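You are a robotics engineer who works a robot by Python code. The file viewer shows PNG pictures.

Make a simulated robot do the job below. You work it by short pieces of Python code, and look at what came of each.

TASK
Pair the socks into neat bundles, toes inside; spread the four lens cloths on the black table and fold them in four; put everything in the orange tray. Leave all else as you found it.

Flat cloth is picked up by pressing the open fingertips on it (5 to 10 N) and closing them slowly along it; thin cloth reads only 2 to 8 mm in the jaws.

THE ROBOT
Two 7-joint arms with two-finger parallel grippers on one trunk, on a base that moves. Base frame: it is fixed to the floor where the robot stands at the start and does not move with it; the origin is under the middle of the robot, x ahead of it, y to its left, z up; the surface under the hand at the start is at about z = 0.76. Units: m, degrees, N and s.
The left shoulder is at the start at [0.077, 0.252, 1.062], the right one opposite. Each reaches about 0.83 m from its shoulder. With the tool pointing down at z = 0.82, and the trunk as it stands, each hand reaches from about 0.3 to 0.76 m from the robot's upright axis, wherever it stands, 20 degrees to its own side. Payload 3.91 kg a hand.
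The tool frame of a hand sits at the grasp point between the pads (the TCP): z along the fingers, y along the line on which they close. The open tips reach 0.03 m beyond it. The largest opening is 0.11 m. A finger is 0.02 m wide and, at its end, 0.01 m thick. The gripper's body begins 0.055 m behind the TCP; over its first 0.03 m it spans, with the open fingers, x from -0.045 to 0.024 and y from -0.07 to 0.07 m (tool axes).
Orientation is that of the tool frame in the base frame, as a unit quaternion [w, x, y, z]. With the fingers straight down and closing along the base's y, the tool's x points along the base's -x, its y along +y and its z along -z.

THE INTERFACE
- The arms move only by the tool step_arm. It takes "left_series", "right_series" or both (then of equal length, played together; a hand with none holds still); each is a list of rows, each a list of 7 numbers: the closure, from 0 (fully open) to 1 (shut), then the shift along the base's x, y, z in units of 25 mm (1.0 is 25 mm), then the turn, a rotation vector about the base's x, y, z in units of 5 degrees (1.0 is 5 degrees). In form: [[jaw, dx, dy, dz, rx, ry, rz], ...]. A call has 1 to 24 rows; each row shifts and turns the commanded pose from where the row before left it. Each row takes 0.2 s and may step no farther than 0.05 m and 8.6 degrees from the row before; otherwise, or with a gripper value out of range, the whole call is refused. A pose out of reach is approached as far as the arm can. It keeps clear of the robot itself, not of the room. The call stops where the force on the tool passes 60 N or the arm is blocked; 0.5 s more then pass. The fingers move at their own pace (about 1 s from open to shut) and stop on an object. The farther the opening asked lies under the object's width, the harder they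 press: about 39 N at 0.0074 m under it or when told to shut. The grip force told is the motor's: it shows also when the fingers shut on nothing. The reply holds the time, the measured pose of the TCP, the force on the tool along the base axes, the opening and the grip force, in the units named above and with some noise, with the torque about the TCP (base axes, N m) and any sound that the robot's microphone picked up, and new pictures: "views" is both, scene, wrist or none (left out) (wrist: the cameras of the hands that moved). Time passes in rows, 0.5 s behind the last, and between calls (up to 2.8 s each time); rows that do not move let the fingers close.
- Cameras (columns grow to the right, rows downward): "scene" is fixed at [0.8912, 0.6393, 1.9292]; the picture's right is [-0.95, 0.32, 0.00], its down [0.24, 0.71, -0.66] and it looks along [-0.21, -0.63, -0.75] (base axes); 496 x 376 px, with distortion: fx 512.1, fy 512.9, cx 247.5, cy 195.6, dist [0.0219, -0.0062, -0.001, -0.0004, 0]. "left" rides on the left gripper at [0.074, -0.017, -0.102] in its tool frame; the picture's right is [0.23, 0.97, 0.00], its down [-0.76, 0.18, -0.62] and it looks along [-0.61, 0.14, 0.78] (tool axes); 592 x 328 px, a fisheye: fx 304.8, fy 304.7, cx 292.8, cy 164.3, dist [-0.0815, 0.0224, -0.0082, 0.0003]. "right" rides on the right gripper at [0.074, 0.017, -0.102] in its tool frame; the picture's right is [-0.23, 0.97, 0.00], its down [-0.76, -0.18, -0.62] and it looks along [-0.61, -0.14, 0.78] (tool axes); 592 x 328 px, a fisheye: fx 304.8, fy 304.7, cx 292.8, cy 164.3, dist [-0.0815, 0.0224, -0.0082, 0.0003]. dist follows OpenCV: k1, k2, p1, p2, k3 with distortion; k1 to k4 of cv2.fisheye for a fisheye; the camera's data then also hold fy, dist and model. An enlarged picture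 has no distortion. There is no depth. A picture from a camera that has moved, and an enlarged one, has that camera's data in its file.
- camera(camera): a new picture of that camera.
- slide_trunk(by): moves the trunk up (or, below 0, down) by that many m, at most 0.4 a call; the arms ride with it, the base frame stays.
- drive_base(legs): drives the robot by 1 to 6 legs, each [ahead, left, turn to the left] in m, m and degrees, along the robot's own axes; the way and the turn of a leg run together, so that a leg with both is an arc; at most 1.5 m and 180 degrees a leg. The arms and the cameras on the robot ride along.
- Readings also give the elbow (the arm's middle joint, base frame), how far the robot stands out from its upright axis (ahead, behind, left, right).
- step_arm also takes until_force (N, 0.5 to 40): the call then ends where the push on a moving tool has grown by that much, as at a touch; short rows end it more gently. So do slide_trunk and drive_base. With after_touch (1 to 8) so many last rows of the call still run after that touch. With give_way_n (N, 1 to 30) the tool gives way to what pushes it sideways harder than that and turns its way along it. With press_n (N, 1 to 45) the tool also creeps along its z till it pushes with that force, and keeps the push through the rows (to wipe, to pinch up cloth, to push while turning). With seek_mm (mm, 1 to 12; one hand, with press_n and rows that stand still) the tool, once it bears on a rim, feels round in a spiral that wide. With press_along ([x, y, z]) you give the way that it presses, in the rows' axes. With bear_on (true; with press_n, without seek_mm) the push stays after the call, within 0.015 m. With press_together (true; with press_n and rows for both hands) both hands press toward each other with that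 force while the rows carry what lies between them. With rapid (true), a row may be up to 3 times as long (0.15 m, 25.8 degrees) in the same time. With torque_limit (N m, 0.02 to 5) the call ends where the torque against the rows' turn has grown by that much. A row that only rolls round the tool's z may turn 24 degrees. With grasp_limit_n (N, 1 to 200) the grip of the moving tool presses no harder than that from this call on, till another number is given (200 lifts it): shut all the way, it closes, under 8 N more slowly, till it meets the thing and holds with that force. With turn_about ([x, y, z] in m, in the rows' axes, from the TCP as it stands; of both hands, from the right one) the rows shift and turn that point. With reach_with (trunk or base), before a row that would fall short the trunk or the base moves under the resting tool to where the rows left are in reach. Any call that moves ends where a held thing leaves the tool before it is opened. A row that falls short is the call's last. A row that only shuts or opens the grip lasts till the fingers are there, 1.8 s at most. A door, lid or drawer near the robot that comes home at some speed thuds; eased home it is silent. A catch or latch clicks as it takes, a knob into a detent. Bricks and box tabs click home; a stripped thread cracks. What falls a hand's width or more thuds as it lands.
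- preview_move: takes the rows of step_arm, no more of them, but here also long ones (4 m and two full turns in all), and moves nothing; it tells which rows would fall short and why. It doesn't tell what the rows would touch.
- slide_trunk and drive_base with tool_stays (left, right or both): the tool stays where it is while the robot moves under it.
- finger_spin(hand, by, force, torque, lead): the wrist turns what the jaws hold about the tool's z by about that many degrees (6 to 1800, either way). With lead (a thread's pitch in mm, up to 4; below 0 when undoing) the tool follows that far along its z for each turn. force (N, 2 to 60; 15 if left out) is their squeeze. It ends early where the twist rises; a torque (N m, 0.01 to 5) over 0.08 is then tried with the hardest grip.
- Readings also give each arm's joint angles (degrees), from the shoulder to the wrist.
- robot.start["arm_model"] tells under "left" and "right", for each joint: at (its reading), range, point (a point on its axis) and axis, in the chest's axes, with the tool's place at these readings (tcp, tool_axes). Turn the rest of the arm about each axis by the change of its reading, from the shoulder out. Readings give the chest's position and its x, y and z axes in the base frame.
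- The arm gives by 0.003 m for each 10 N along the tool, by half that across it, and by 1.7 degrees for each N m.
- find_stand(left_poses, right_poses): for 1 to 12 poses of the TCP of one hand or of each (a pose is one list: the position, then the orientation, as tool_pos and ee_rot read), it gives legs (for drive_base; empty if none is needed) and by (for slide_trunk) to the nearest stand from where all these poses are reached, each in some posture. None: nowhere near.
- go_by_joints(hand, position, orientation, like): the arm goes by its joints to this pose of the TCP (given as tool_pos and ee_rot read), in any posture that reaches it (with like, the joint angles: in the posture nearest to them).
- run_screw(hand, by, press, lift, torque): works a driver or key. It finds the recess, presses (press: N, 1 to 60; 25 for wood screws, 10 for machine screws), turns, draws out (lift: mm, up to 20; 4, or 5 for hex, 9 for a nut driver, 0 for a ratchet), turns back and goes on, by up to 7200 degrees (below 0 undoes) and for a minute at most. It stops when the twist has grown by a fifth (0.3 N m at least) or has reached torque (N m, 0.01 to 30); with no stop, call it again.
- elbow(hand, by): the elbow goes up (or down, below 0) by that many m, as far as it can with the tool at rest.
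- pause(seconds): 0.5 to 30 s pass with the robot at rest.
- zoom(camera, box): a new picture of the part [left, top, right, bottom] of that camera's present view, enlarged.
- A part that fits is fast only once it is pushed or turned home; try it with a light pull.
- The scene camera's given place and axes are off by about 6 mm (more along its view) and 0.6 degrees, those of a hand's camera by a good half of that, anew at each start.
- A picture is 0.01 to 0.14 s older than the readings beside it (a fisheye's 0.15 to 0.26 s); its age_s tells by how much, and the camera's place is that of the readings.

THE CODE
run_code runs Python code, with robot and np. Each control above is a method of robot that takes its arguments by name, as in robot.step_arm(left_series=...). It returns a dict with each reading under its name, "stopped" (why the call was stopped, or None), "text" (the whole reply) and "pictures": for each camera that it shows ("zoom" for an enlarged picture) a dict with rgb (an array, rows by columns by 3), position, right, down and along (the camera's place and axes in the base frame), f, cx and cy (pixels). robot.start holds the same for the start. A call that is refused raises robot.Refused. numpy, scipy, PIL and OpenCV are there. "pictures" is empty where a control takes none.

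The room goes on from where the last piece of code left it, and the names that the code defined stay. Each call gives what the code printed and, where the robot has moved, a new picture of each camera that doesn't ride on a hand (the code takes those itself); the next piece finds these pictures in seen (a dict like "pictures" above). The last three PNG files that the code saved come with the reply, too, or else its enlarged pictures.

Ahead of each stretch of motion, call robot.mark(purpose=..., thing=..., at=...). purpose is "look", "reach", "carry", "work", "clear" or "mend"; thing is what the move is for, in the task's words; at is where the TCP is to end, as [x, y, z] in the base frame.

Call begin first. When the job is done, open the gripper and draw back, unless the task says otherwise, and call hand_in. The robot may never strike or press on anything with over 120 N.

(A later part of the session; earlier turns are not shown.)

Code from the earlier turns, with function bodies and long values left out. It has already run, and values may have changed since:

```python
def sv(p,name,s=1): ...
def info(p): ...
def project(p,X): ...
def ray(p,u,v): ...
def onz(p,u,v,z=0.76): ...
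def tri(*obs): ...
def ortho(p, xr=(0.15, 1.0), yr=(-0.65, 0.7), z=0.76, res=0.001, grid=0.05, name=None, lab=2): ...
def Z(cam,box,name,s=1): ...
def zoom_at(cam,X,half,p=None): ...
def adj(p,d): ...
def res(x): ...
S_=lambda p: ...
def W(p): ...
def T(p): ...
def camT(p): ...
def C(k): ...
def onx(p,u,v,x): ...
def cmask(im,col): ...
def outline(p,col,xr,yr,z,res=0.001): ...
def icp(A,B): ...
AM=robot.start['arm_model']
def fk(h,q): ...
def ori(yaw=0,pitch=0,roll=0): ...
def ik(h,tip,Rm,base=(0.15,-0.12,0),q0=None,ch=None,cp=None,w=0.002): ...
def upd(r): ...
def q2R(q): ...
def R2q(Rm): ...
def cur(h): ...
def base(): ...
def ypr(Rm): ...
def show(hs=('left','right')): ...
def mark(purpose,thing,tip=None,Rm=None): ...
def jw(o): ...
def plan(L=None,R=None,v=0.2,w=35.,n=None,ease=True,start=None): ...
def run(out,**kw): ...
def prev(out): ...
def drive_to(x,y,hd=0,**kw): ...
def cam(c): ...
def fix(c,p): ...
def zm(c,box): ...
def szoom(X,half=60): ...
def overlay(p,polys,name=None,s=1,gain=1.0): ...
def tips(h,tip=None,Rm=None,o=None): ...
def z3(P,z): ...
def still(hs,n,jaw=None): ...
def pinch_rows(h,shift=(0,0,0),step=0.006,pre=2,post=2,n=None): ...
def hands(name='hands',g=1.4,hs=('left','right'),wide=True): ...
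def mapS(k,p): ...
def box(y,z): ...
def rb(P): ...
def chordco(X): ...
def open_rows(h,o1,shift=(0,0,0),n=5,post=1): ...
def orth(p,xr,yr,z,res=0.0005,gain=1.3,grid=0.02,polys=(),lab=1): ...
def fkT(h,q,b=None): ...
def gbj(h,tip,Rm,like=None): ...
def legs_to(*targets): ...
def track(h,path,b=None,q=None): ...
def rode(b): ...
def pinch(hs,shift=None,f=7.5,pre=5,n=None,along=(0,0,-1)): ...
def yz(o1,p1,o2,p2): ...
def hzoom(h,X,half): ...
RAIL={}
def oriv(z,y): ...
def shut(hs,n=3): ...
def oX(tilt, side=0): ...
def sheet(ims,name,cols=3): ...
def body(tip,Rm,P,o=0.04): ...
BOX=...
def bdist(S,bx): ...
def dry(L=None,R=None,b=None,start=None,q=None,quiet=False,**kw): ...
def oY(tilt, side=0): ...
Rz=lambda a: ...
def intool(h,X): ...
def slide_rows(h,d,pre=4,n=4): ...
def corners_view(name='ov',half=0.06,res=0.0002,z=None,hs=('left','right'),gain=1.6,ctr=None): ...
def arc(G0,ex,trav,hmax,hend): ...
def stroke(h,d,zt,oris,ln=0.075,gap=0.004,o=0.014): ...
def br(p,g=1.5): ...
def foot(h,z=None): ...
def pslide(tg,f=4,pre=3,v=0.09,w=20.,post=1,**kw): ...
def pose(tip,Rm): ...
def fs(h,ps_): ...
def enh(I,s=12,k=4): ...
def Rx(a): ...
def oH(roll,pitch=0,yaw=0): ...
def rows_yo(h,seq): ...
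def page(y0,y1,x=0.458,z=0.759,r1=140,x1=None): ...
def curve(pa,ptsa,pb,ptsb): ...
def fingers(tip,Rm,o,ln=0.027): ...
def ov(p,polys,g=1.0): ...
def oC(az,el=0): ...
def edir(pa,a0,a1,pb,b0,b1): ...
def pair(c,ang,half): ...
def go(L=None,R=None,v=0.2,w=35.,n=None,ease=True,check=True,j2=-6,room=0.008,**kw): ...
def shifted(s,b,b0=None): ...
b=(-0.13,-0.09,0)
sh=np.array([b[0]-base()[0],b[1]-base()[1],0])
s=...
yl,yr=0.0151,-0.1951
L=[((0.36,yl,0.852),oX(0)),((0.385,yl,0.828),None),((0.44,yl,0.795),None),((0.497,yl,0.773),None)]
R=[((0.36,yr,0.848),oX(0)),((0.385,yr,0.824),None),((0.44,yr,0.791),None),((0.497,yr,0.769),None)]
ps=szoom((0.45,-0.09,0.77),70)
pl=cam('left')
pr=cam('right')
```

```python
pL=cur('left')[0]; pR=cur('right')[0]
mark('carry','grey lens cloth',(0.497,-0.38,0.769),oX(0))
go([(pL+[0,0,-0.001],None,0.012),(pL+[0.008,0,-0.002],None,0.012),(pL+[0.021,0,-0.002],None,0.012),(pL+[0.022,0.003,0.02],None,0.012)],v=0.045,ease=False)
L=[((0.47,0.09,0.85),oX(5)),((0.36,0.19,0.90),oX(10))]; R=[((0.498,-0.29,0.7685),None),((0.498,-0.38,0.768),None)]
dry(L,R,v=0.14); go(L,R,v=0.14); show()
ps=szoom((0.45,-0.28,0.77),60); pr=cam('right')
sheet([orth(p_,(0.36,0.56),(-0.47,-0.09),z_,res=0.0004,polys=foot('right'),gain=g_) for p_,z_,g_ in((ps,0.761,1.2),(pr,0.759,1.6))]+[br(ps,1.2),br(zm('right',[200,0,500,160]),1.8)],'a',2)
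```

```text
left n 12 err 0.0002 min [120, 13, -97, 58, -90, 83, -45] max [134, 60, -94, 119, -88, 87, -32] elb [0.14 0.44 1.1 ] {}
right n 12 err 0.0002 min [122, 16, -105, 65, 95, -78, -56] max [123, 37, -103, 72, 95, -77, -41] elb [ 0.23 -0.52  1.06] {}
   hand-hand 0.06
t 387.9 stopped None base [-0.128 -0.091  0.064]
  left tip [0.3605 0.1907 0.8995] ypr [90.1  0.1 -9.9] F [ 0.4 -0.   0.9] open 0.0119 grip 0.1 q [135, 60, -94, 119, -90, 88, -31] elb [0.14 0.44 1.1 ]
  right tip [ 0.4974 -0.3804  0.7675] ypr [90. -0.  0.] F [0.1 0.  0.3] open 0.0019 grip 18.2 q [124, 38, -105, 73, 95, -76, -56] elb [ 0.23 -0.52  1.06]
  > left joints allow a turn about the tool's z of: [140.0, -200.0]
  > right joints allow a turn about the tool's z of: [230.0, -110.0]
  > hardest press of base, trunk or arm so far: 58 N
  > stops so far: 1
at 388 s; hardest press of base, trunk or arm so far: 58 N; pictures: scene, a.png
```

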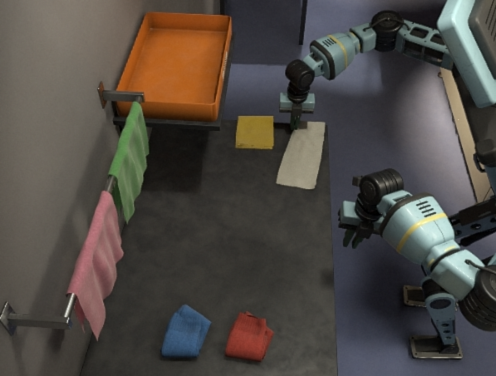

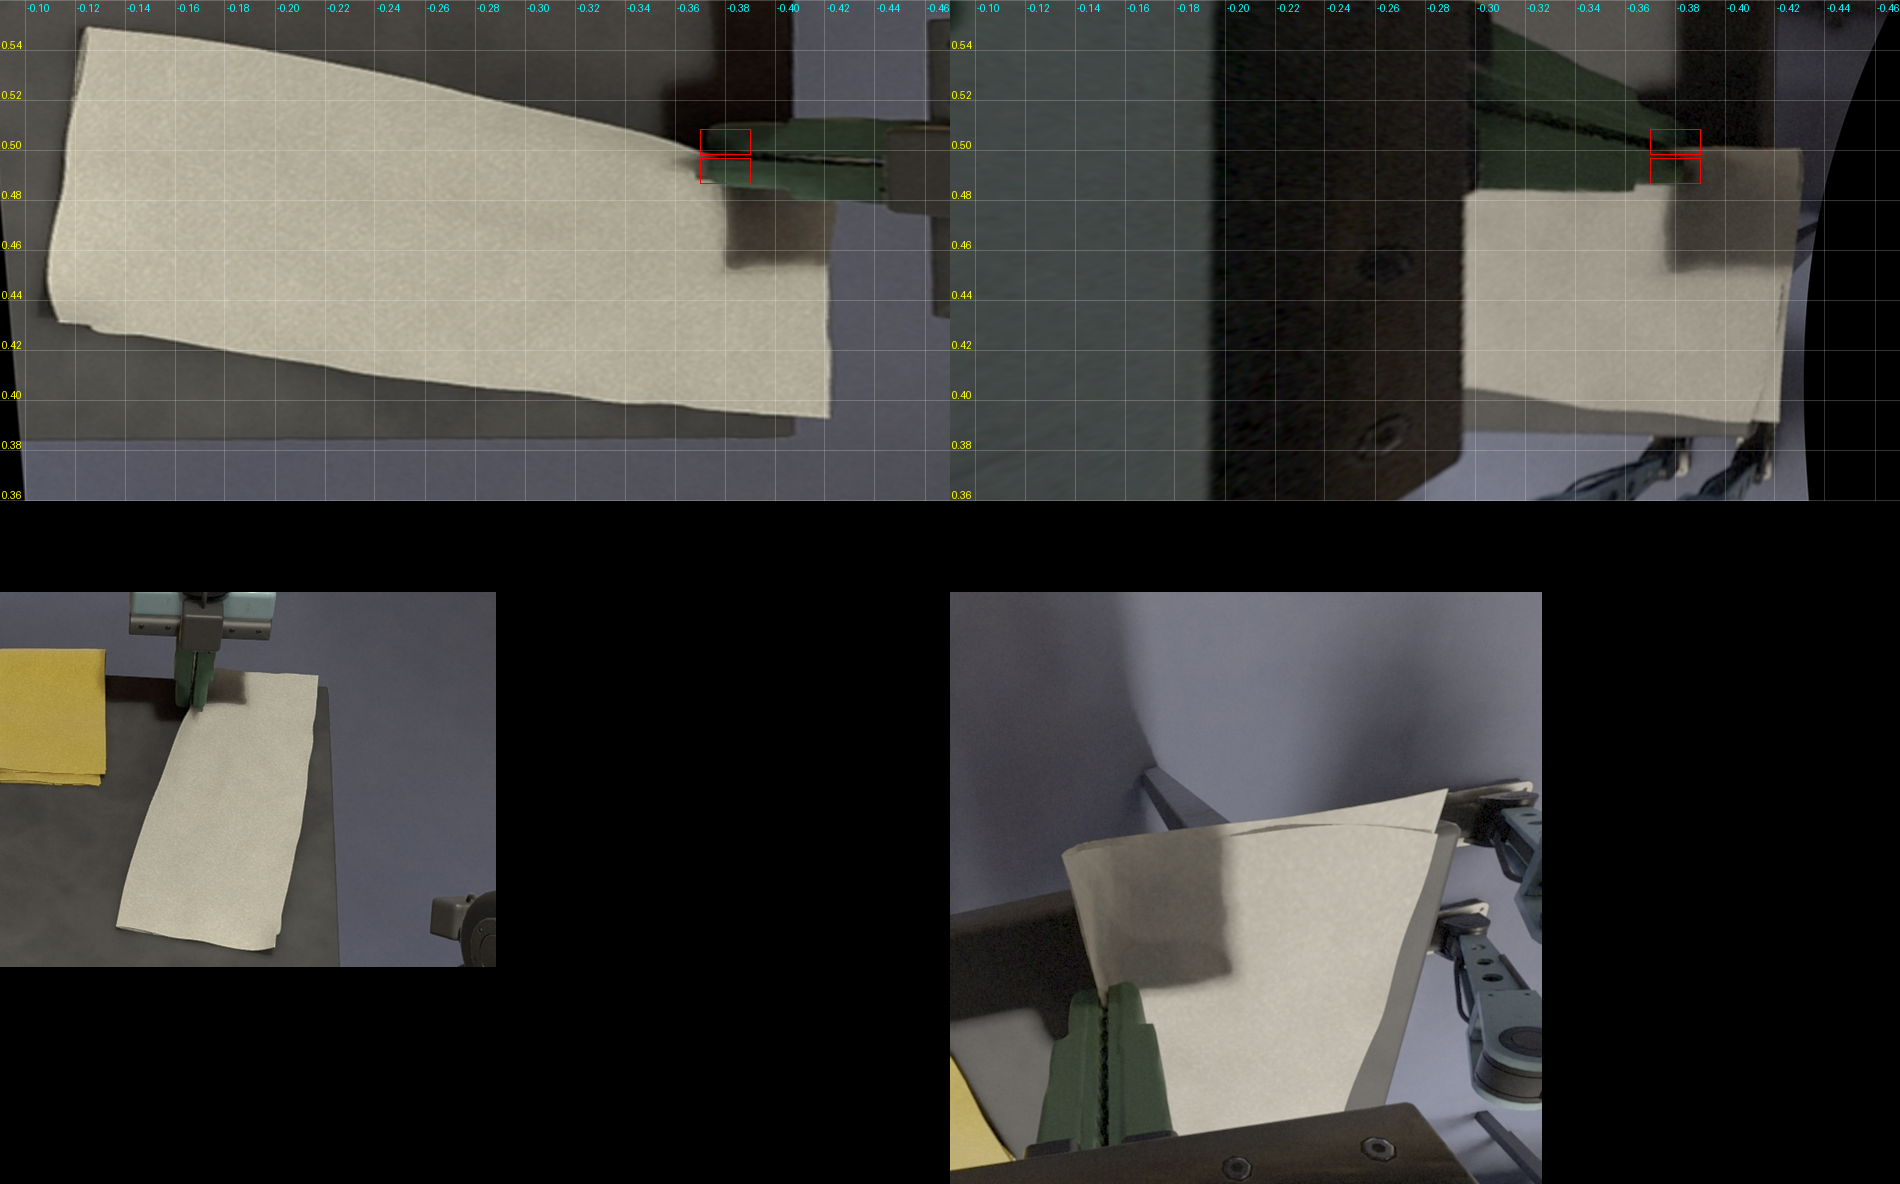

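```python
go(R=[((0.495,-0.384,0.7675),Rz(13)@oX(0))],v=0.03,w=15); show(['right'])
ps=szoom((0.45,-0.28,0.77),60); pr=cam('right')
sheet([orth(p_,(0.36,0.56),(-0.47,-0.09),z_,res=0.0004,polys=foot('right'),gain=g_) for p_,z_,g_ in((ps,0.761,1.2),(pr,0.759,1.6))]+[br(ps,1.2),br(zm('right',[200,0,500,160]),1.8)],'a',2)
```

```text
t 389.7 stopped None base [-0.128 -0.091  0.064]
  right tip [ 0.4958 -0.3835  0.7684] ypr [102.9   0.2  -0.1] F [-0.3 -0.1 -0.6] open 0.0019 grip 17.8 q [124, 38, -106, 73, 96, -76, -69] elb [ 0.23 -0.53  1.06]
  > right joints allow a turn about the tool's z of: [240.0, -100.0]
  > hardest press of base, trunk or arm so far: 58 N
  > stops so far: 1
at 390 s; hardest press of base, trunk or arm so far: 58 N; pictures: scene, a.png
```

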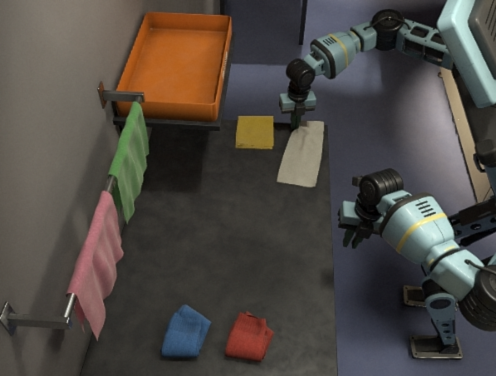

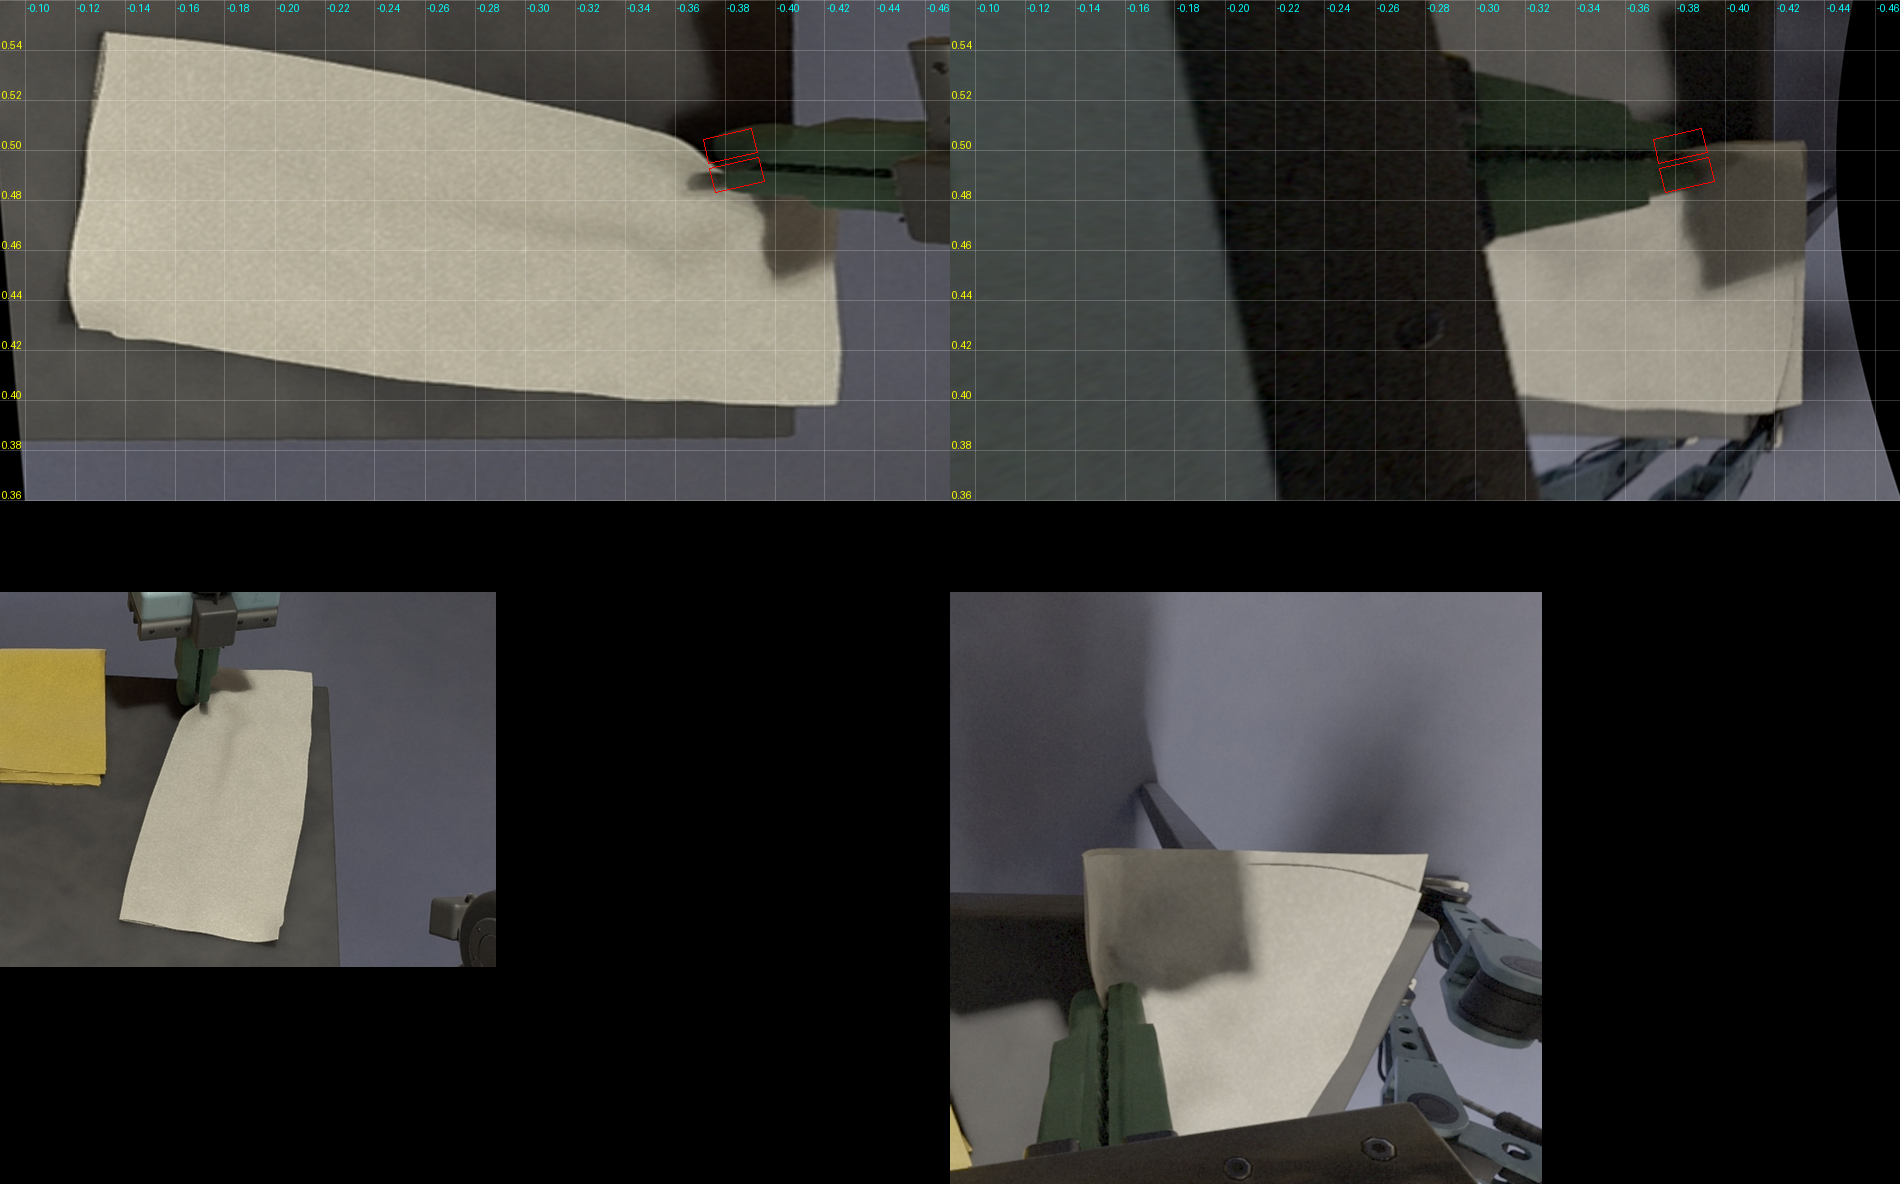

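```python
pR=cur('right')[0]
mark('mend','grey lens cloth',(0.47,-0.26,0.785),Rz(-7)@oX(0))
go(R=[(pR+[0.002,0,0],Rz(2)@oX(0),0.012),(pR+[0.009,0,-0.001],Rz(-3)@oX(0),0.012),(pR+[0.022,0,-0.001],Rz(-5)@oX(0),0.012),(pR+[0.022,0.004,0.02],Rz(-7)@oX(0),0.012)],v=0.05,ease=False)
go(R=[((0.49,-0.32,0.795),Rz(-7)@oX(0),0.05),((0.468,-0.255,0.785),Rz(-7)@oX(0),0.065)],v=0.15); show(['right'])
ps=szoom((0.45,-0.28,0.77),60); pr=cam('right')
sheet([orth(p_,(0.36,0.56),(-0.47,-0.09),z_,res=0.0004,polys=foot('right'),gain=g_) for p_,z_,g_ in((ps,0.761,1.2),(pr,0.759,1.6))],'a',2)
```

```text
t 393.2 stopped None base [-0.128 -0.091  0.064]
  right tip [ 0.4671 -0.2541  0.7844] ypr [82.9 -0.4  0.1] F [ 0.  -0.1 -0.3] open 0.0645 grip 0.1 q [126, 28, -105, 81, 95, -77, -31] elb [ 0.26 -0.47  1.07]
  > right joints allow a turn about the tool's z of: [200.0, -140.0]
  > hardest press of base, trunk or arm so far: 58 N
  > stops so far: 1
at 393 s; hardest press of base, trunk or arm so far: 58 N; pictures: scene, a.png
```

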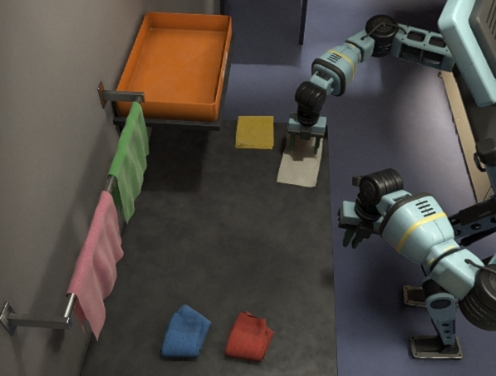

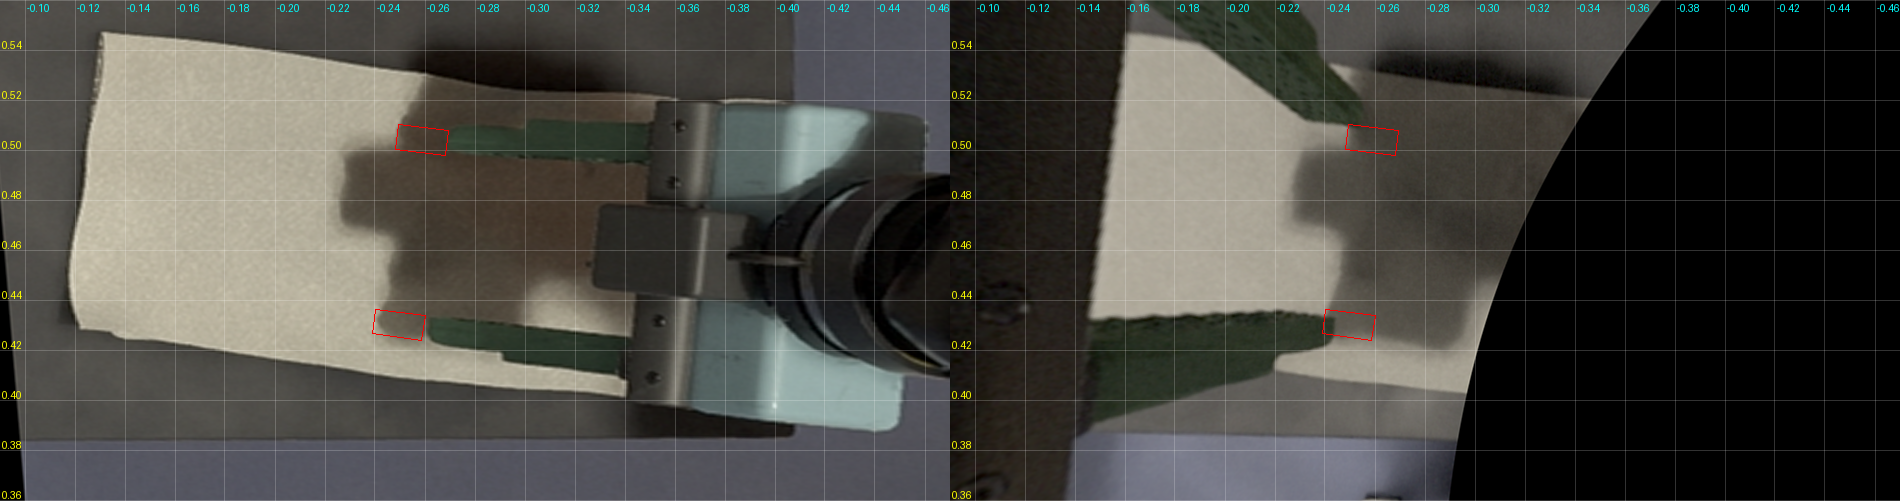

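```python
go(R=[((0.468,-0.255,0.7635),None)],v=0.1)
pslide({'right':[((0.450,-0.2605),Rz(-0.5)@oX(0))]},f=4,pre=3,v=0.04,w=12)
pR=cur('right')[0]
R=[(pR+[0,0,0.022],None,0.065),((0.425,-0.36,0.83),oX(25),0.065),((0.375,-0.43,0.81),oX(62),0.07),((0.362,-0.43,0.759),oX(90),0.076)]
s=dry(R=R,v=0.2,w=50); print(s['q']['right'])
mark('reach','grey lens cloth',R[-1][0],oX(90))
go(R=R,v=0.2,w=50); show(['right'])
ps=szoom((0.45,-0.28,0.77),55); z=hzoom('right',(0.43,-0.42,0.75),70)
sheet([orth(ps,(0.36,0.56),(-0.47,-0.09),0.761,res=0.0004),br(z,1.8)],'a',2)
```

```text
right n 14 err 0.0002 min [93, 30, -123, 85, -60, -80, -35] max [133, 80, -105, 137, 93, -56, 41] elb [ 0.07 -0.64  0.97] {}
   hand-hand 0.302
[  92.6192   67.4238 -123.0422  120.6701  -59.9037  -79.8567   40.5476]
t 401.1 stopped None base [-0.128 -0.091  0.064]
  right tip [ 0.3622 -0.4306  0.7567] ypr [ 90.   -0.5 -89.6] F [-0.5 -0.   0.5] open 0.0756 grip 0.0 q [91, 68, -122, 121, -60, -79, 40] elb [ 0.07 -0.64  0.97]
  > right joints allow a turn about the tool's z of: [130.0, -210.0]
  > hardest press of base, trunk or arm so far: 58 N
  > stops so far: 1
at 401 s; hardest press of base, trunk or arm so far: 58 N; pictures: scene, a.png
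```

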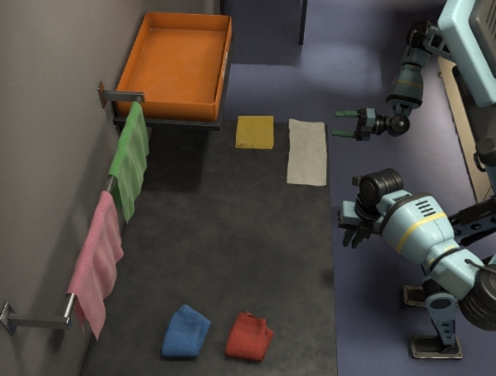

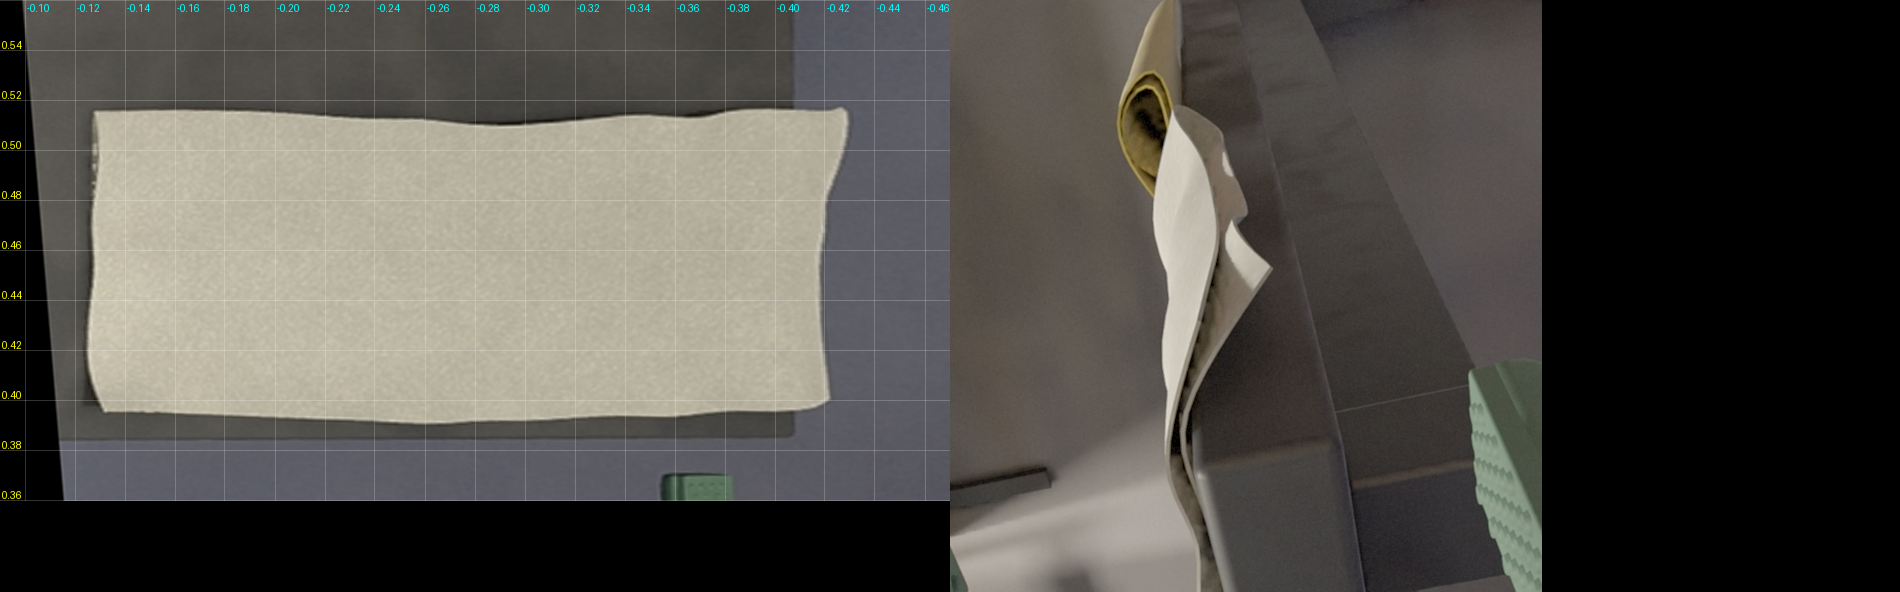

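```python
for nm,(u,v),x in (('tab top',(248,472),0.387),('tab bot',(388,438),0.387),('bot tip',(322,267),0.399),('top tip',(266,255),0.399),('bot mid',(296,212),0.44),('bot mid',(296,212),0.46),('crease tip',(224,105),0.515),('finger',(520,375),0.362)):
    print(nm,onx(z,u,v,x).round(4))
```

```text
tab top [ 0.387  -0.4166  0.7593]
tab bot [ 0.387  -0.4177  0.7362]
bot tip [ 0.399  -0.4428  0.7417]
top tip [ 0.399  -0.4466  0.7498]
bot mid [ 0.44   -0.4387  0.7446]
bot mid [ 0.46   -0.4322  0.7448]
crease tip [ 0.515  -0.443   0.7576]
finger [ 0.362  -0.4371  0.7192]
at 401 s; hardest press of base, trunk or arm so far: 58 N; pictures: none, as the robot has not moved
```

```python
mark('reach','grey lens cloth',(0.46,-0.434,0.76),oX(90))
go(R=[((0.385,-0.434,0.759),oX(90),0.052),((0.46,-0.434,0.76),oX(90),0.052)],v=0.1)
seq=[((0.46,y,0.76),o) for y,o in ((-0.434,0.04),(-0.435,0.03),(-0.438,0.021),(-0.437,0.013),(-0.4335,0.013))]
run({'right':rows_yo('right',seq)})
a=zm('right',[170,40,430,260])
shut(['right'],2); show(['right'])
sheet([br(a,2.0),br(zm('right',[170,40,430,260]),2.0),br(szoom((0.44,-0.40,0.76),30),1.2)],'a',3)
```

```text
t 405.8 stopped None base [-0.128 -0.091  0.064]
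  right tip [ 0.4594 -0.4334  0.7611] ypr [ 90.    0.4 -90.3] F [-1.  -0.4  4.8] open 0.0024 grip 39.2 q [98, 61, -118, 108, -52, -70, 44] elb [ 0.11 -0.62  0.97]
  > right joints allow a turn about the tool's z of: [130.0, -220.0]
  > hardest press of base, trunk or arm so far: 58 N
  > stops so far: 1
at 406 s; hardest press of base, trunk or arm so far: 58 N; pictures: scene, a.png
```

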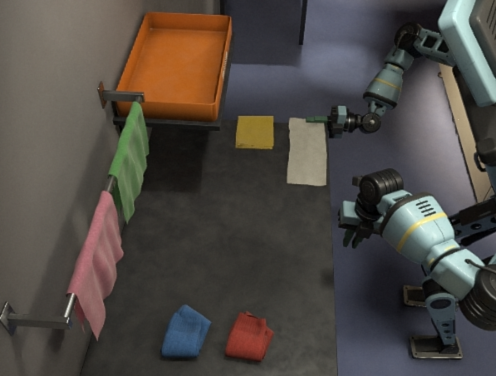

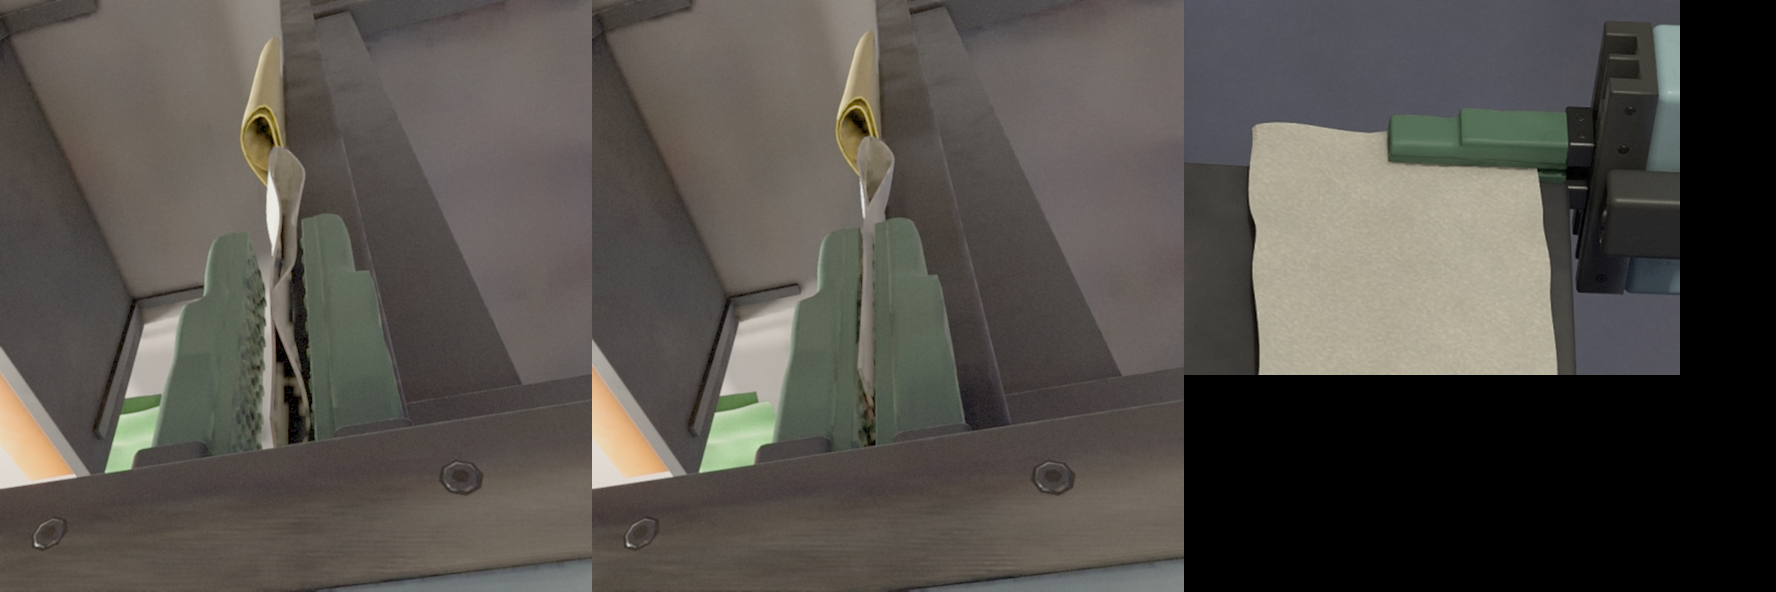

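```python
def page(y0,y1,x=0.458,z=0.759,r1=140,x1=None):
    ym=(y0+y1)/2+0.006; x1=x if x1 is None else x1; xm=(x+x1)/2; H=(y1-y0)/2-0.003
    return [((x,y0+0.002,z+0.022),oH(20)),((x,y0+0.25*H,z+0.41*H),oH(55)),((x,y0+0.59*H,z+0.72*H),oH(78)),((xm,ym-0.003,z+H),oH(92)),((x1,ym+0.45*H,z+0.68*H),oH(108)),((x1,ym+0.76*H,z+0.41*H),oH(125)),((x1,y1,z+0.031),oH(r1))]
R=page(-0.4335,-0.157,x=0.459,x1=0.461); dry(R=R,v=0.13,w=45)
mark('work','grey lens cloth',R[-1][0],R[-1][1])
go(R=R,v=0.13,w=45); show(['right'])
ps=szoom((0.45,-0.22,0.77),45)
sheet([br(cam('right'),1.3),br(ps,1.2),orth(ps,(0.36,0.56),(-0.36,-0.08),0.762,res=0.0004)],'a',3)
```

```text
right n 22 err 0.0002 min [98, 11, -133, 104, -52, -102, -99] max [122, 62, -118, 127, -14, -70, 44] elb [ 0.27 -0.38  1.  ] {'table': -0.007}
   hand-hand 0.229
t 410.7 stopped None base [-0.128 -0.091  0.064]
  right tip [ 0.4608 -0.157   0.7888] ypr [-89.9 -39.9  90. ] F [-0.2 -0.4  0.1] open 0.0024 grip 39.1 q [105, 18, -122, 105, -24, -98, -111] elb [ 0.26 -0.42  0.95]
  > right joints allow a turn about the tool's z of: [340.0, -90.0]
  > hardest press of base, trunk or arm so far: 58 N
  > stops so far: 1
at 411 s; hardest press of base, trunk or arm so far: 58 N; pictures: scene, a.png
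```

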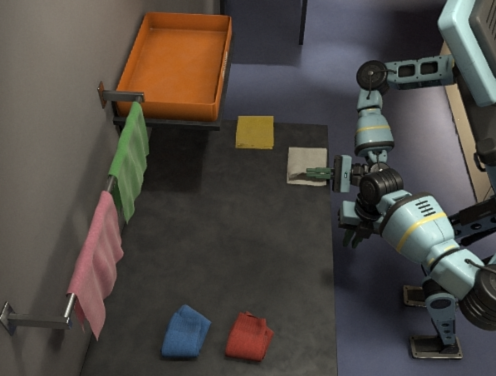

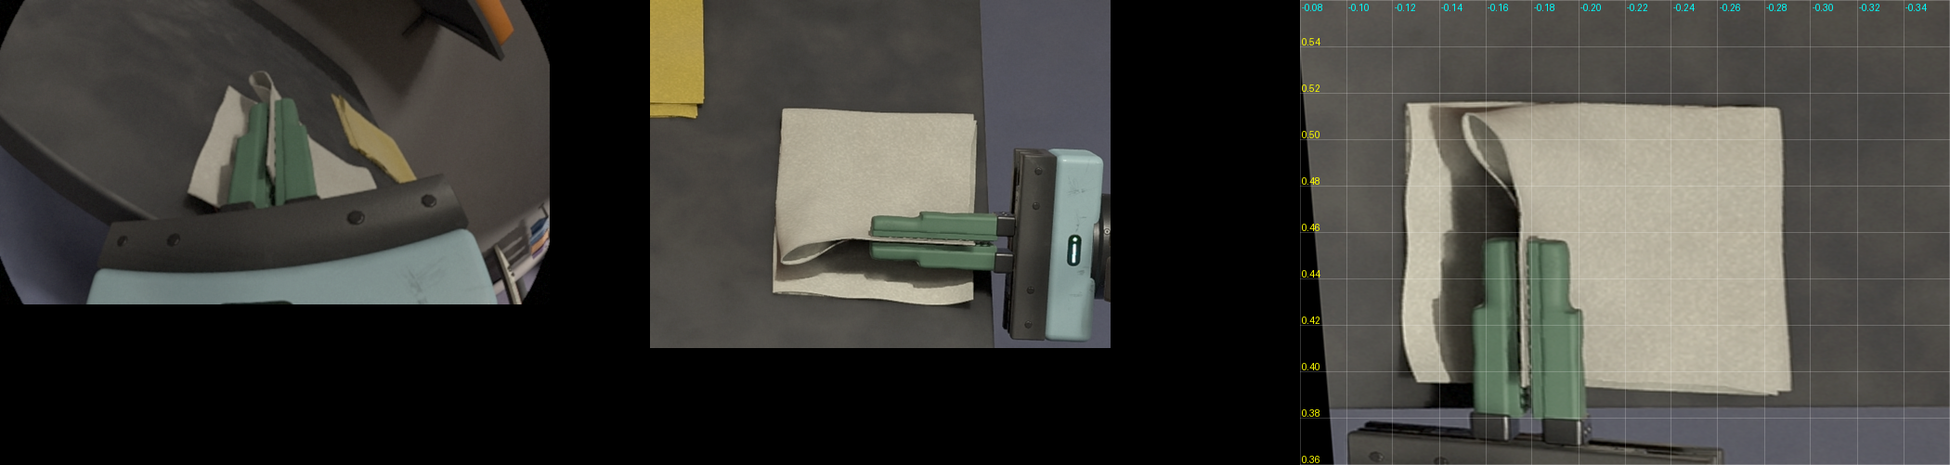

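```python
p=cur('right')[0]; u=np.array([0,np.cos(np.radians(40)),np.sin(np.radians(40))])
mark('clear','grey lens cloth',p+0.05*u,oH(140))
go(R=[(p+0.004*u,oH(140),0.014),(p+0.012*u,oH(140),0.014),(p+0.05*u,oH(140),0.014)],v=0.06,ease=False)
ps=szoom((0.45,-0.22,0.77),45)
sheet([br(ps,1.2),orth(ps,(0.36,0.56),(-0.36,-0.08),0.762,res=0.0004)],'a',3)
R=[((0.452,-0.135,0.85),oH(110,15),0.0),((0.44,-0.18,0.84),oH(50,38)),((0.43,-0.203,0.80),oX(33)),((0.428,-0.205,0.769),oX(32))]
s=dry(R=R,v=0.2,w=60); s=dry(R=[((0.604,-0.18,0.768),oX(32))],**s); print(s['q']['right'])
```

```text
right n 21 err 0.0002 min [72, 13, -117, 105, -20, -104, -115] max [107, 27, -49, 121, 22, -95, -35] elb [ 0.17 -0.45  0.83] {'table': -0.0}
   hand-hand 0.165
right n 7 err 0.0002 min [72, 7, -50, 65, 21, -100, -50] max [90, 23, -49, 113, 24, -79, -35] elb [ 0.24 -0.36  0.9 ] {}
   hand-hand 0.232
[ 90.2218   6.8951 -49.0382  64.9332  24.1307 -78.973  -50.1457]
at 412 s; hardest press of base, trunk or arm so far: 58 N; pictures: scene, a.png
```

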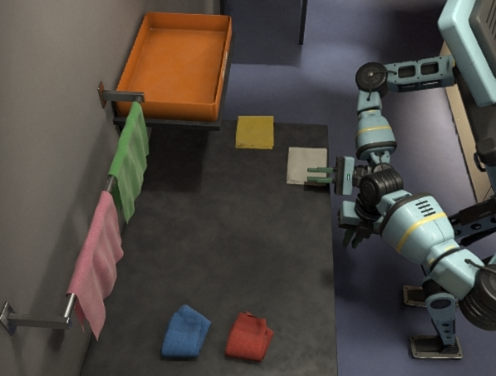

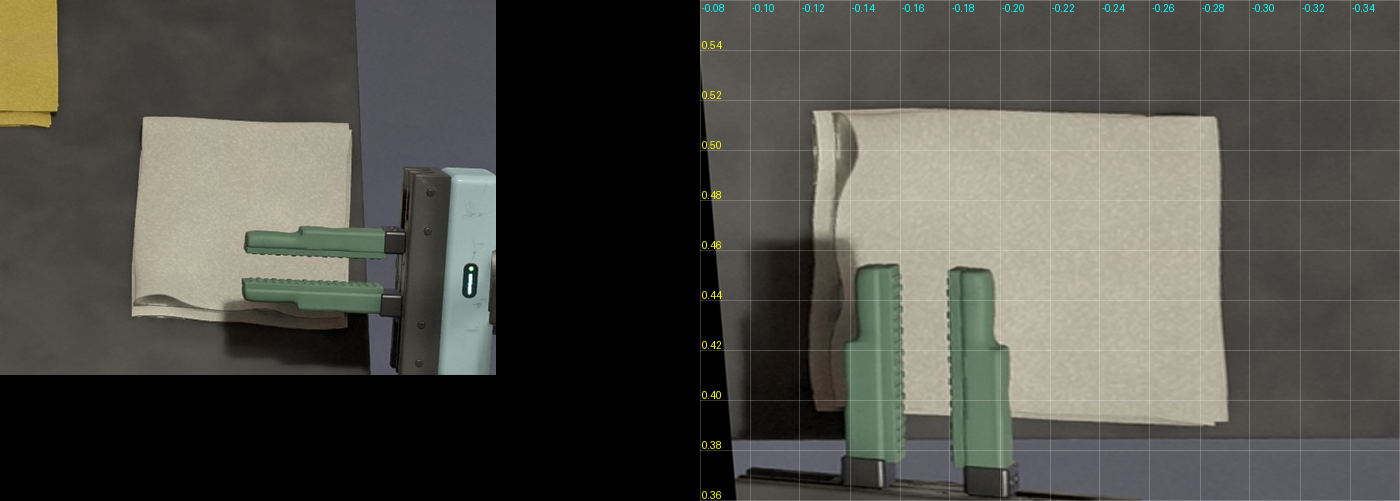

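```python
mark('carry','grey lens cloth',(0.604,-0.18,0.763),oX(32))
go(R=R,v=0.2,w=60)
pslide({'right':[((0.604,-0.181),None)]},f=3.5,pre=4,v=0.11); show()
ps=szoom((0.58,-0.25,0.77),55)
print(RAIL.keys() if isinstance(RAIL,dict) else type(RAIL))
pg=szoom((0.885,0.27,1.06),95)
sheet([orth(ps,(0.50,0.74),(-0.46,-0.06),0.762,res=0.0006),br(pg,1.2)],'a',2)
```

```text
t 420.3 stopped None base [-0.128 -0.091  0.064]
  left tip [0.3607 0.1905 0.8996] ypr [90.2  0.2 -9.9] F [0.8 0.2 0.8] open 0.0119 grip 0.1 q [134, 60, -94, 119, -90, 88, -31] elb [0.14 0.44 1.1 ]
  right tip [ 0.6041 -0.1812  0.7609] ypr [ 90.   -0.2 -31.8] F [-0.8 -0.8  3. ] open 0.0 grip 27.8 q [90, 7, -49, 65, 24, -79, -50] elb [ 0.24 -0.36  0.9 ]
  > right joints allow a turn about the tool's z of: [190.0, -140.0]
  > hardest press of base, trunk or arm so far: 58 N
  > stops so far: 1
dict_keys(['r_pink', 'r_green', 's_pink', 's_green'])
at 420 s; hardest press of base, trunk or arm so far: 58 N; pictures: scene, a.png
```

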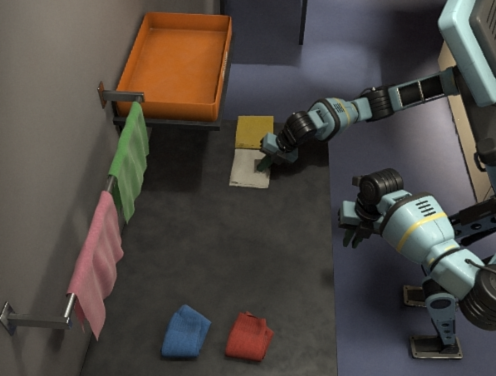

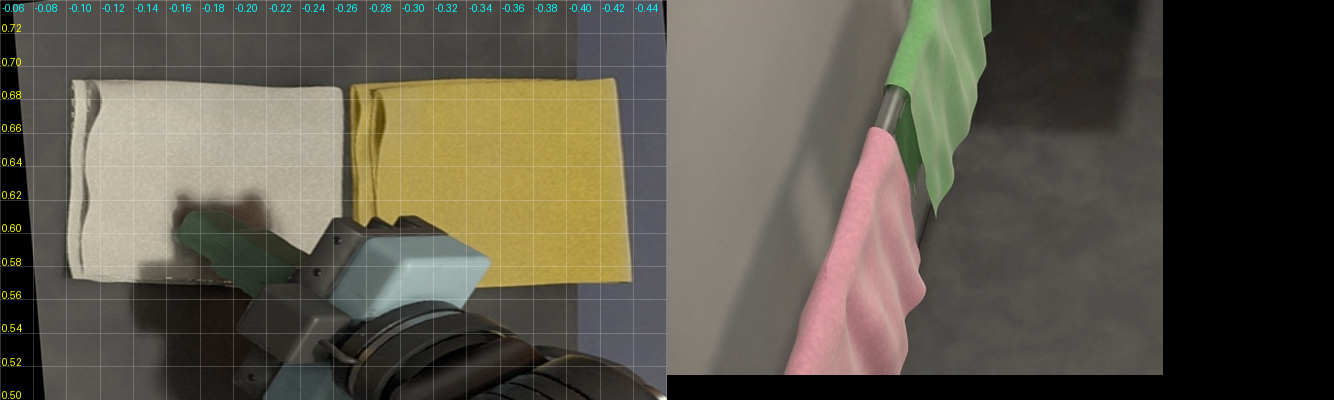

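```python
RgR=oX(146,37); RgL=oX(146,-37); aR=RgR[:,2]; aL=RgL[:,2]
CR=np.array([0.878,0.026,1.015]); CL=np.array([0.882,0.257,1.011])
b=(0.15,0.145,0); sh=np.array([b[0]-base()[0],b[1]-base()[1],0])
preR=CR+[-0.10,0.0,-0.0]; preL=CL+[-0.10,0.0,-0.0]
pR=cur('right')[0]
R=[(pR+[-0.005,0,0.03],None,0.0),((0.555,-0.20,0.89),oX(80,18),0.02),(preR-sh,RgR,0.02)]
L=[((0.39,0.17,0.91),oX(25,-5),0.02),((0.47,0.08,0.94),oX(85,-25),0.02),(preL-sh,RgL,0.02)]
s=dry(L,R,v=0.2,w=55); print(s['q'])
s=shifted(s,b)
s=dry([(CL-0.04*aL,None),(CL+0.02*aL,None)],[(CR-0.04*aR,None),(CR+0.02*aR,None)],b=b,**s); print(s['q'])
b2=(0.01,0.16,0); s=shifted(s,b2,b)
yl,yr=0.262,0.052
s=dry([((0.68,yl,1.04),oX(110,-35)),((0.58,yl,1.09),oX(65,-32))],[((0.68,yr,1.04),oX(110,35)),((0.58,yr,1.09),oX(65,32))],b=b2,**s); print(s['q'])
s=dry([((0.75,yl,1.065),oX(55,-30)),((0.60,yl,0.93),oX(40,-28)),((0.43,yl,0.775),oX(25,-25))],[((0.75,yr,1.065),oX(55,30)),((0.60,yr,0.93),oX(40,28)),((0.43,yr,0.77),oX(25,25))],b=b2,**s); print(s['q'])
```

```text
left n 20 err 0.0002 min [48, 29, -94, 89, -164, -35, -96] max [134, 65, -19, 132, -91, 87, -10] elb [0.14 0.3  0.83] {}
right n 20 err 0.0001 min [53, 7, -49, 64, -40, -83, -56] max [91, 29, -10, 108, 24, 39, -38] elb [ 0.11 -0.39  0.77] {}
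   hand-hand 0.233
{'left': array([  67.0433,   28.7702,  -38.7415,   89.2813, -163.6456,  -35.2255,  -96.2382]), 'right': array([ 56.6373,   9.5759, -10.3046,  90.9557, -38.1936,  39.4685, -55.929 ])}
left n 6 err 0.0001 min [67, 18, -47, 55, -164, -52, -96] max [87, 29, -39, 89, -164, -35, -89] elb [0.5  0.48 0.89] {'table': -0.001}
right n 6 err 0.0001 min [57, 3, -10, 58, -38, 39, -63] max [77, 10, -7, 91, -35, 55, -56] elb [ 0.48 -0.12  0.85] {'shelf': 0.032, 'table': -0.055}
   hand-hand 0.226
{'left': array([  86.6911,   18.1105,  -47.4332,   55.1313, -163.9997,  -48.2307,  -89.6009]), 'right': array([ 77.229 ,   3.2587,  -8.9369,  57.6055, -36.6868,  50.8189, -63.144 ])}
left n 14 err 0.0001 min [69, 18, -47, 55, -164, -48, -90] max [87, 29, -22, 127, -135, 88, -54] elb [0.36 0.53 0.91] {}
right n 14 err 0.0002 min [69, 3, -79, 58, -42, -51, -63] max [131, 55, -9, 127, 55, 51, -12] elb [ 0.3  -0.35  1.1 ] {'shelf': 0.032}
   hand-hand 0.207
{'left': array([  87.218 ,   23.3462,  -22.2549,  126.4865, -135.4934,   88.4212,  -53.8062]), 'right': array([130.9769,  54.3209, -79.0454, 126.5896,  54.632 , -50.6029, -21.9995])}
left n 18 err 0.0002 min [49, 15, -33, 83, -142, 76, -71] max [100, 31, -22, 138, -133, 94, -38] elb [0.2  0.57 0.79] {}
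right n 18 err 0.0001 min [107, 36, -99, 83, 43, -57, -52] max [131, 54, -79, 138, 80, -42, 0] elb [ 0.3  -0.34  1.  ] {'shelf': -0.013}
   hand-hand 0.177
{'left': array([  49.156 ,   30.5134,  -32.771 ,  138.1685, -141.6069,   92.8001,  -38.3442]), 'right': array([107.2728,  53.5331, -99.1754, 138.0042,  42.9293, -56.9969,  -0.0077])}
at 420 s; hardest press of base, trunk or arm so far: 58 N; pictures: none, as the robot has not moved
```

```python
rng=np.random.default_rng(0)
def margin(h,Q):
    rg=np.array(AM[h]['range'],float).copy(); rg[1,0]=-6; return float(min((Q-rg[:,0]).min(),(rg[:,1]-Q).min()))
def sim(h,start,q,wps,b,**kw):
    out,path=plan(**{('L' if h=='left' else 'R'):wps},start={h:start},**kw)
    Q,E,PP=track(h,path[h],b,q); Bd=[body(t,r,P) for t,r,P in zip(path[h][0],path[h][1].as_matrix(),PP)]
    cl={k:float(min(bdist(S[:-2] if k=='table' else S,bx) for S in Bd)) for k,bx in BOX.items()}
    return Q,E.max(),cl,(path[h][0][-1],path[h][1][-1].as_matrix()),PP
def search(h,C,tilt,side,b,b2,y,n=14):
    sg=1 if h=='right' else -1; Rg=oX(tilt,sg*side); tip=C+0.018*Rg[:,2]; res=[]; seen_=[]
    rg=np.array(AM[h]['range'])
    for j3 in(-50,-70,-90,-110):
      for j5 in(-90,0,90):
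        for j6 in(-45,45):
            q,e,P=ik(h,tip,Rg,base=b,q0=[105,20,j3,65,j5,j6,0],w=0.0002)
            if e>2e-3 or any(np.abs(q-k).max()<12 for k in seen_): continue
            seen_.append(q)
            S=body(tip,Rg,P); c0=min(bdist(S,BOX['table']),bdist(S,BOX['shelf']))
            if c0<0.012 or margin(h,q[None])<4: continue
            sh=np.array([b2[0]-b[0],b2[1]-b[1],0])
            wps=[((0.68,y,1.04),oX(110,sg*side)),((0.58,y,1.09),oX(65,sg*side*0.8)),((0.73,y,1.065),oX(55,sg*20)),((0.60,y,0.93),oX(40,sg*20)),((0.43,y,0.775),oX(25,sg*18)),((0.56,y,0.78),oX(0))]
            Q,E,cl,end,PP=sim(h,(tip+sh,Rg),q,wps,b2)
            res.append((round(margin(h,Q)),round(E,4),q.round().astype(int).tolist(),Q[-1].round().astype(int).tolist(),round(c0,3),round(min(cl['table'],cl['shelf']),3),'maxstep',round(np.abs(np.diff(Q,axis=0)).max())))
    return sorted(res,key=lambda r:-r[0])
for tilt,side in ((140,35),(135,15),(135,0)):
    for h,C,y in(('left',CL,0.285),('right',CR,0.075)):
        print(h,tilt,side)
        for r in search(h,C,tilt,side,(0.15,0.145,0),(0.01,0.18,0),y)[:4]: print('   ',r)
```

```text
left 140 35
    (1, np.float64(0.0002), [87, 23, -55, 63, -148, -41, -97], [87, 16, -50, 89, -128, 114, -37], np.float64(0.062), 0.025, 'maxstep', 15)
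    (0, np.float64(0.3498), [98, 27, -78, 63, -122, -49, -108], [100, 23, -89, 120, 91, -49, -170], np.float64(0.062), 0.055, 'maxstep', 58)
    (0, np.float64(0.0002), [84, 21, -48, 63, 22, 39, 89], [87, 15, -48, 89, 51, -115, 142], np.float64(0.053), 0.033, 'maxstep', 12)
    (0, np.float64(0.0002), [93, 26, -66, 63, 46, 45, 77], [87, 15, -49, 89, 51, -115, 142], np.float64(0.062), 0.021, 'maxstep', 22)
right 140 35
    (5, np.float64(0.0002), [96, 28, -74, 65, -125, -47, 73], [125, 24, -105, 89, 93, -76, -26], np.float64(0.027), 0.025, 'maxstep', 31)
    (5, np.float64(0.0002), [105, 29, -92, 65, -109, -55, 68], [134, 21, -119, 89, 103, -66, -27], np.float64(0.027), 0.025, 'maxstep', 17)
    (5, np.float64(0.25), [98, 29, -78, 65, 58, 49, -108], [72, 38, -83, 120, 157, 72, -167], np.float64(0.027), 0.011, 'maxstep', 25)
    (1, np.float64(0.0002), [90, 26, -62, 65, -139, -43, 79], [88, 16, -50, 89, -127, 114, 143], np.float64(0.027), 0.021, 'maxstep', 18)
left 135 15
    (0, np.float64(0.4222), [86, 21, -61, 70, -106, -46, -133], [63, 61, -15, 115, 81, -86, -170], np.float64(0.051), 0.044, 'maxstep', 132)
    (0, np.float64(0.4222), [127, 14, -139, 70, -47, -88, -122], [63, 61, -15, 115, 81, -86, -170], np.float64(0.051), 0.051, 'maxstep', 132)
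    (-16, np.float64(0.0627), [76, 13, -39, 70, -132, -34, -123], [88, 16, -50, 89, -127, 114, -37], np.float64(0.012), 0.01, 'maxstep', 56)
    (-17, np.float64(0.1234), [86, 21, -60, 70, 74, 45, 47], [64, -23, -2, 92, 157, 113, -89], np.float64(0.051), 0.042, 'maxstep', 115)
right 135 15
    (5, np.float64(0.0001), [93, 25, -74, 73, -94, -53, 45], [99, 22, -68, 89, 68, -102, -30], np.float64(0.039), 0.025, 'maxstep', 14)
    (5, np.float64(0.0001), [105, 26, -95, 73, -79, -65, 46], [114, 25, -89, 89, 83, -87, -26], np.float64(0.039), 0.025, 'maxstep', 12)
    (4, np.float64(0.0002), [86, 22, -61, 73, -105, -45, 46], [90, 17, -53, 89, 56, -111, -35], np.float64(0.039), 0.025, 'maxstep', 20)
    (1, np.float64(0.2378), [88, 24, -65, 73, 79, 48, -134], [71, 33, -79, 120, 163, 81, -170], np.float64(0.039), 0.022, 'maxstep', 24)
left 135 0
    (0, np.float64(0.3477), [89, 16, -68, 68, -88, -62, -145], [98, 4, -95, 118, 101, -30, -170], np.float64(0.046), 0.046, 'maxstep', 57)
    (0, np.float64(0.3478), [124, 9, -134, 68, -35, -95, -127], [98, 3, -96, 118, 101, -29, -170], np.float64(0.046), 0.046, 'maxstep', 57)
    (-9, np.float64(0.3285), [80, 10, -49, 68, -105, -51, -143], [17, -15, -10, 101, -105, -2, -172], np.float64(0.026), -0.06, 'maxstep', 35)
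    (-17, np.float64(0.052), [87, 14, -62, 68, 87, 59, 35], [64, -23, -2, 92, 157, 113, -89], np.float64(0.046), 0.021, 'maxstep', 22)
right 135 0
    (5, np.float64(0.0001), [102, 20, -90, 70, -71, -75, 37], [96, 21, -63, 89, 65, -105, -31], np.float64(0.05), 0.025, 'maxstep', 12)
    (1, np.float64(0.0001), [86, 16, -61, 70, -93, -58, 34], [88, 16, -50, 89, 53, -114, -37], np.float64(0.049), 0.025, 'maxstep', 19)
    (1, np.float64(0.25), [89, 17, -68, 70, 93, 62, -146], [69, 36, -80, 120, 157, 75, -169], np.float64(0.05), 0.013, 'maxstep', 22)
    (0, np.float64(0.0001), [93, 19, -74, 70, -83, -66, 35], [87, 16, -49, 89, 52, -114, -37], np.float64(0.05), 0.025, 'maxstep', 12)
at 420 s; hardest press of base, trunk or arm so far: 58 N; pictures: none, as the robot has not moved
```

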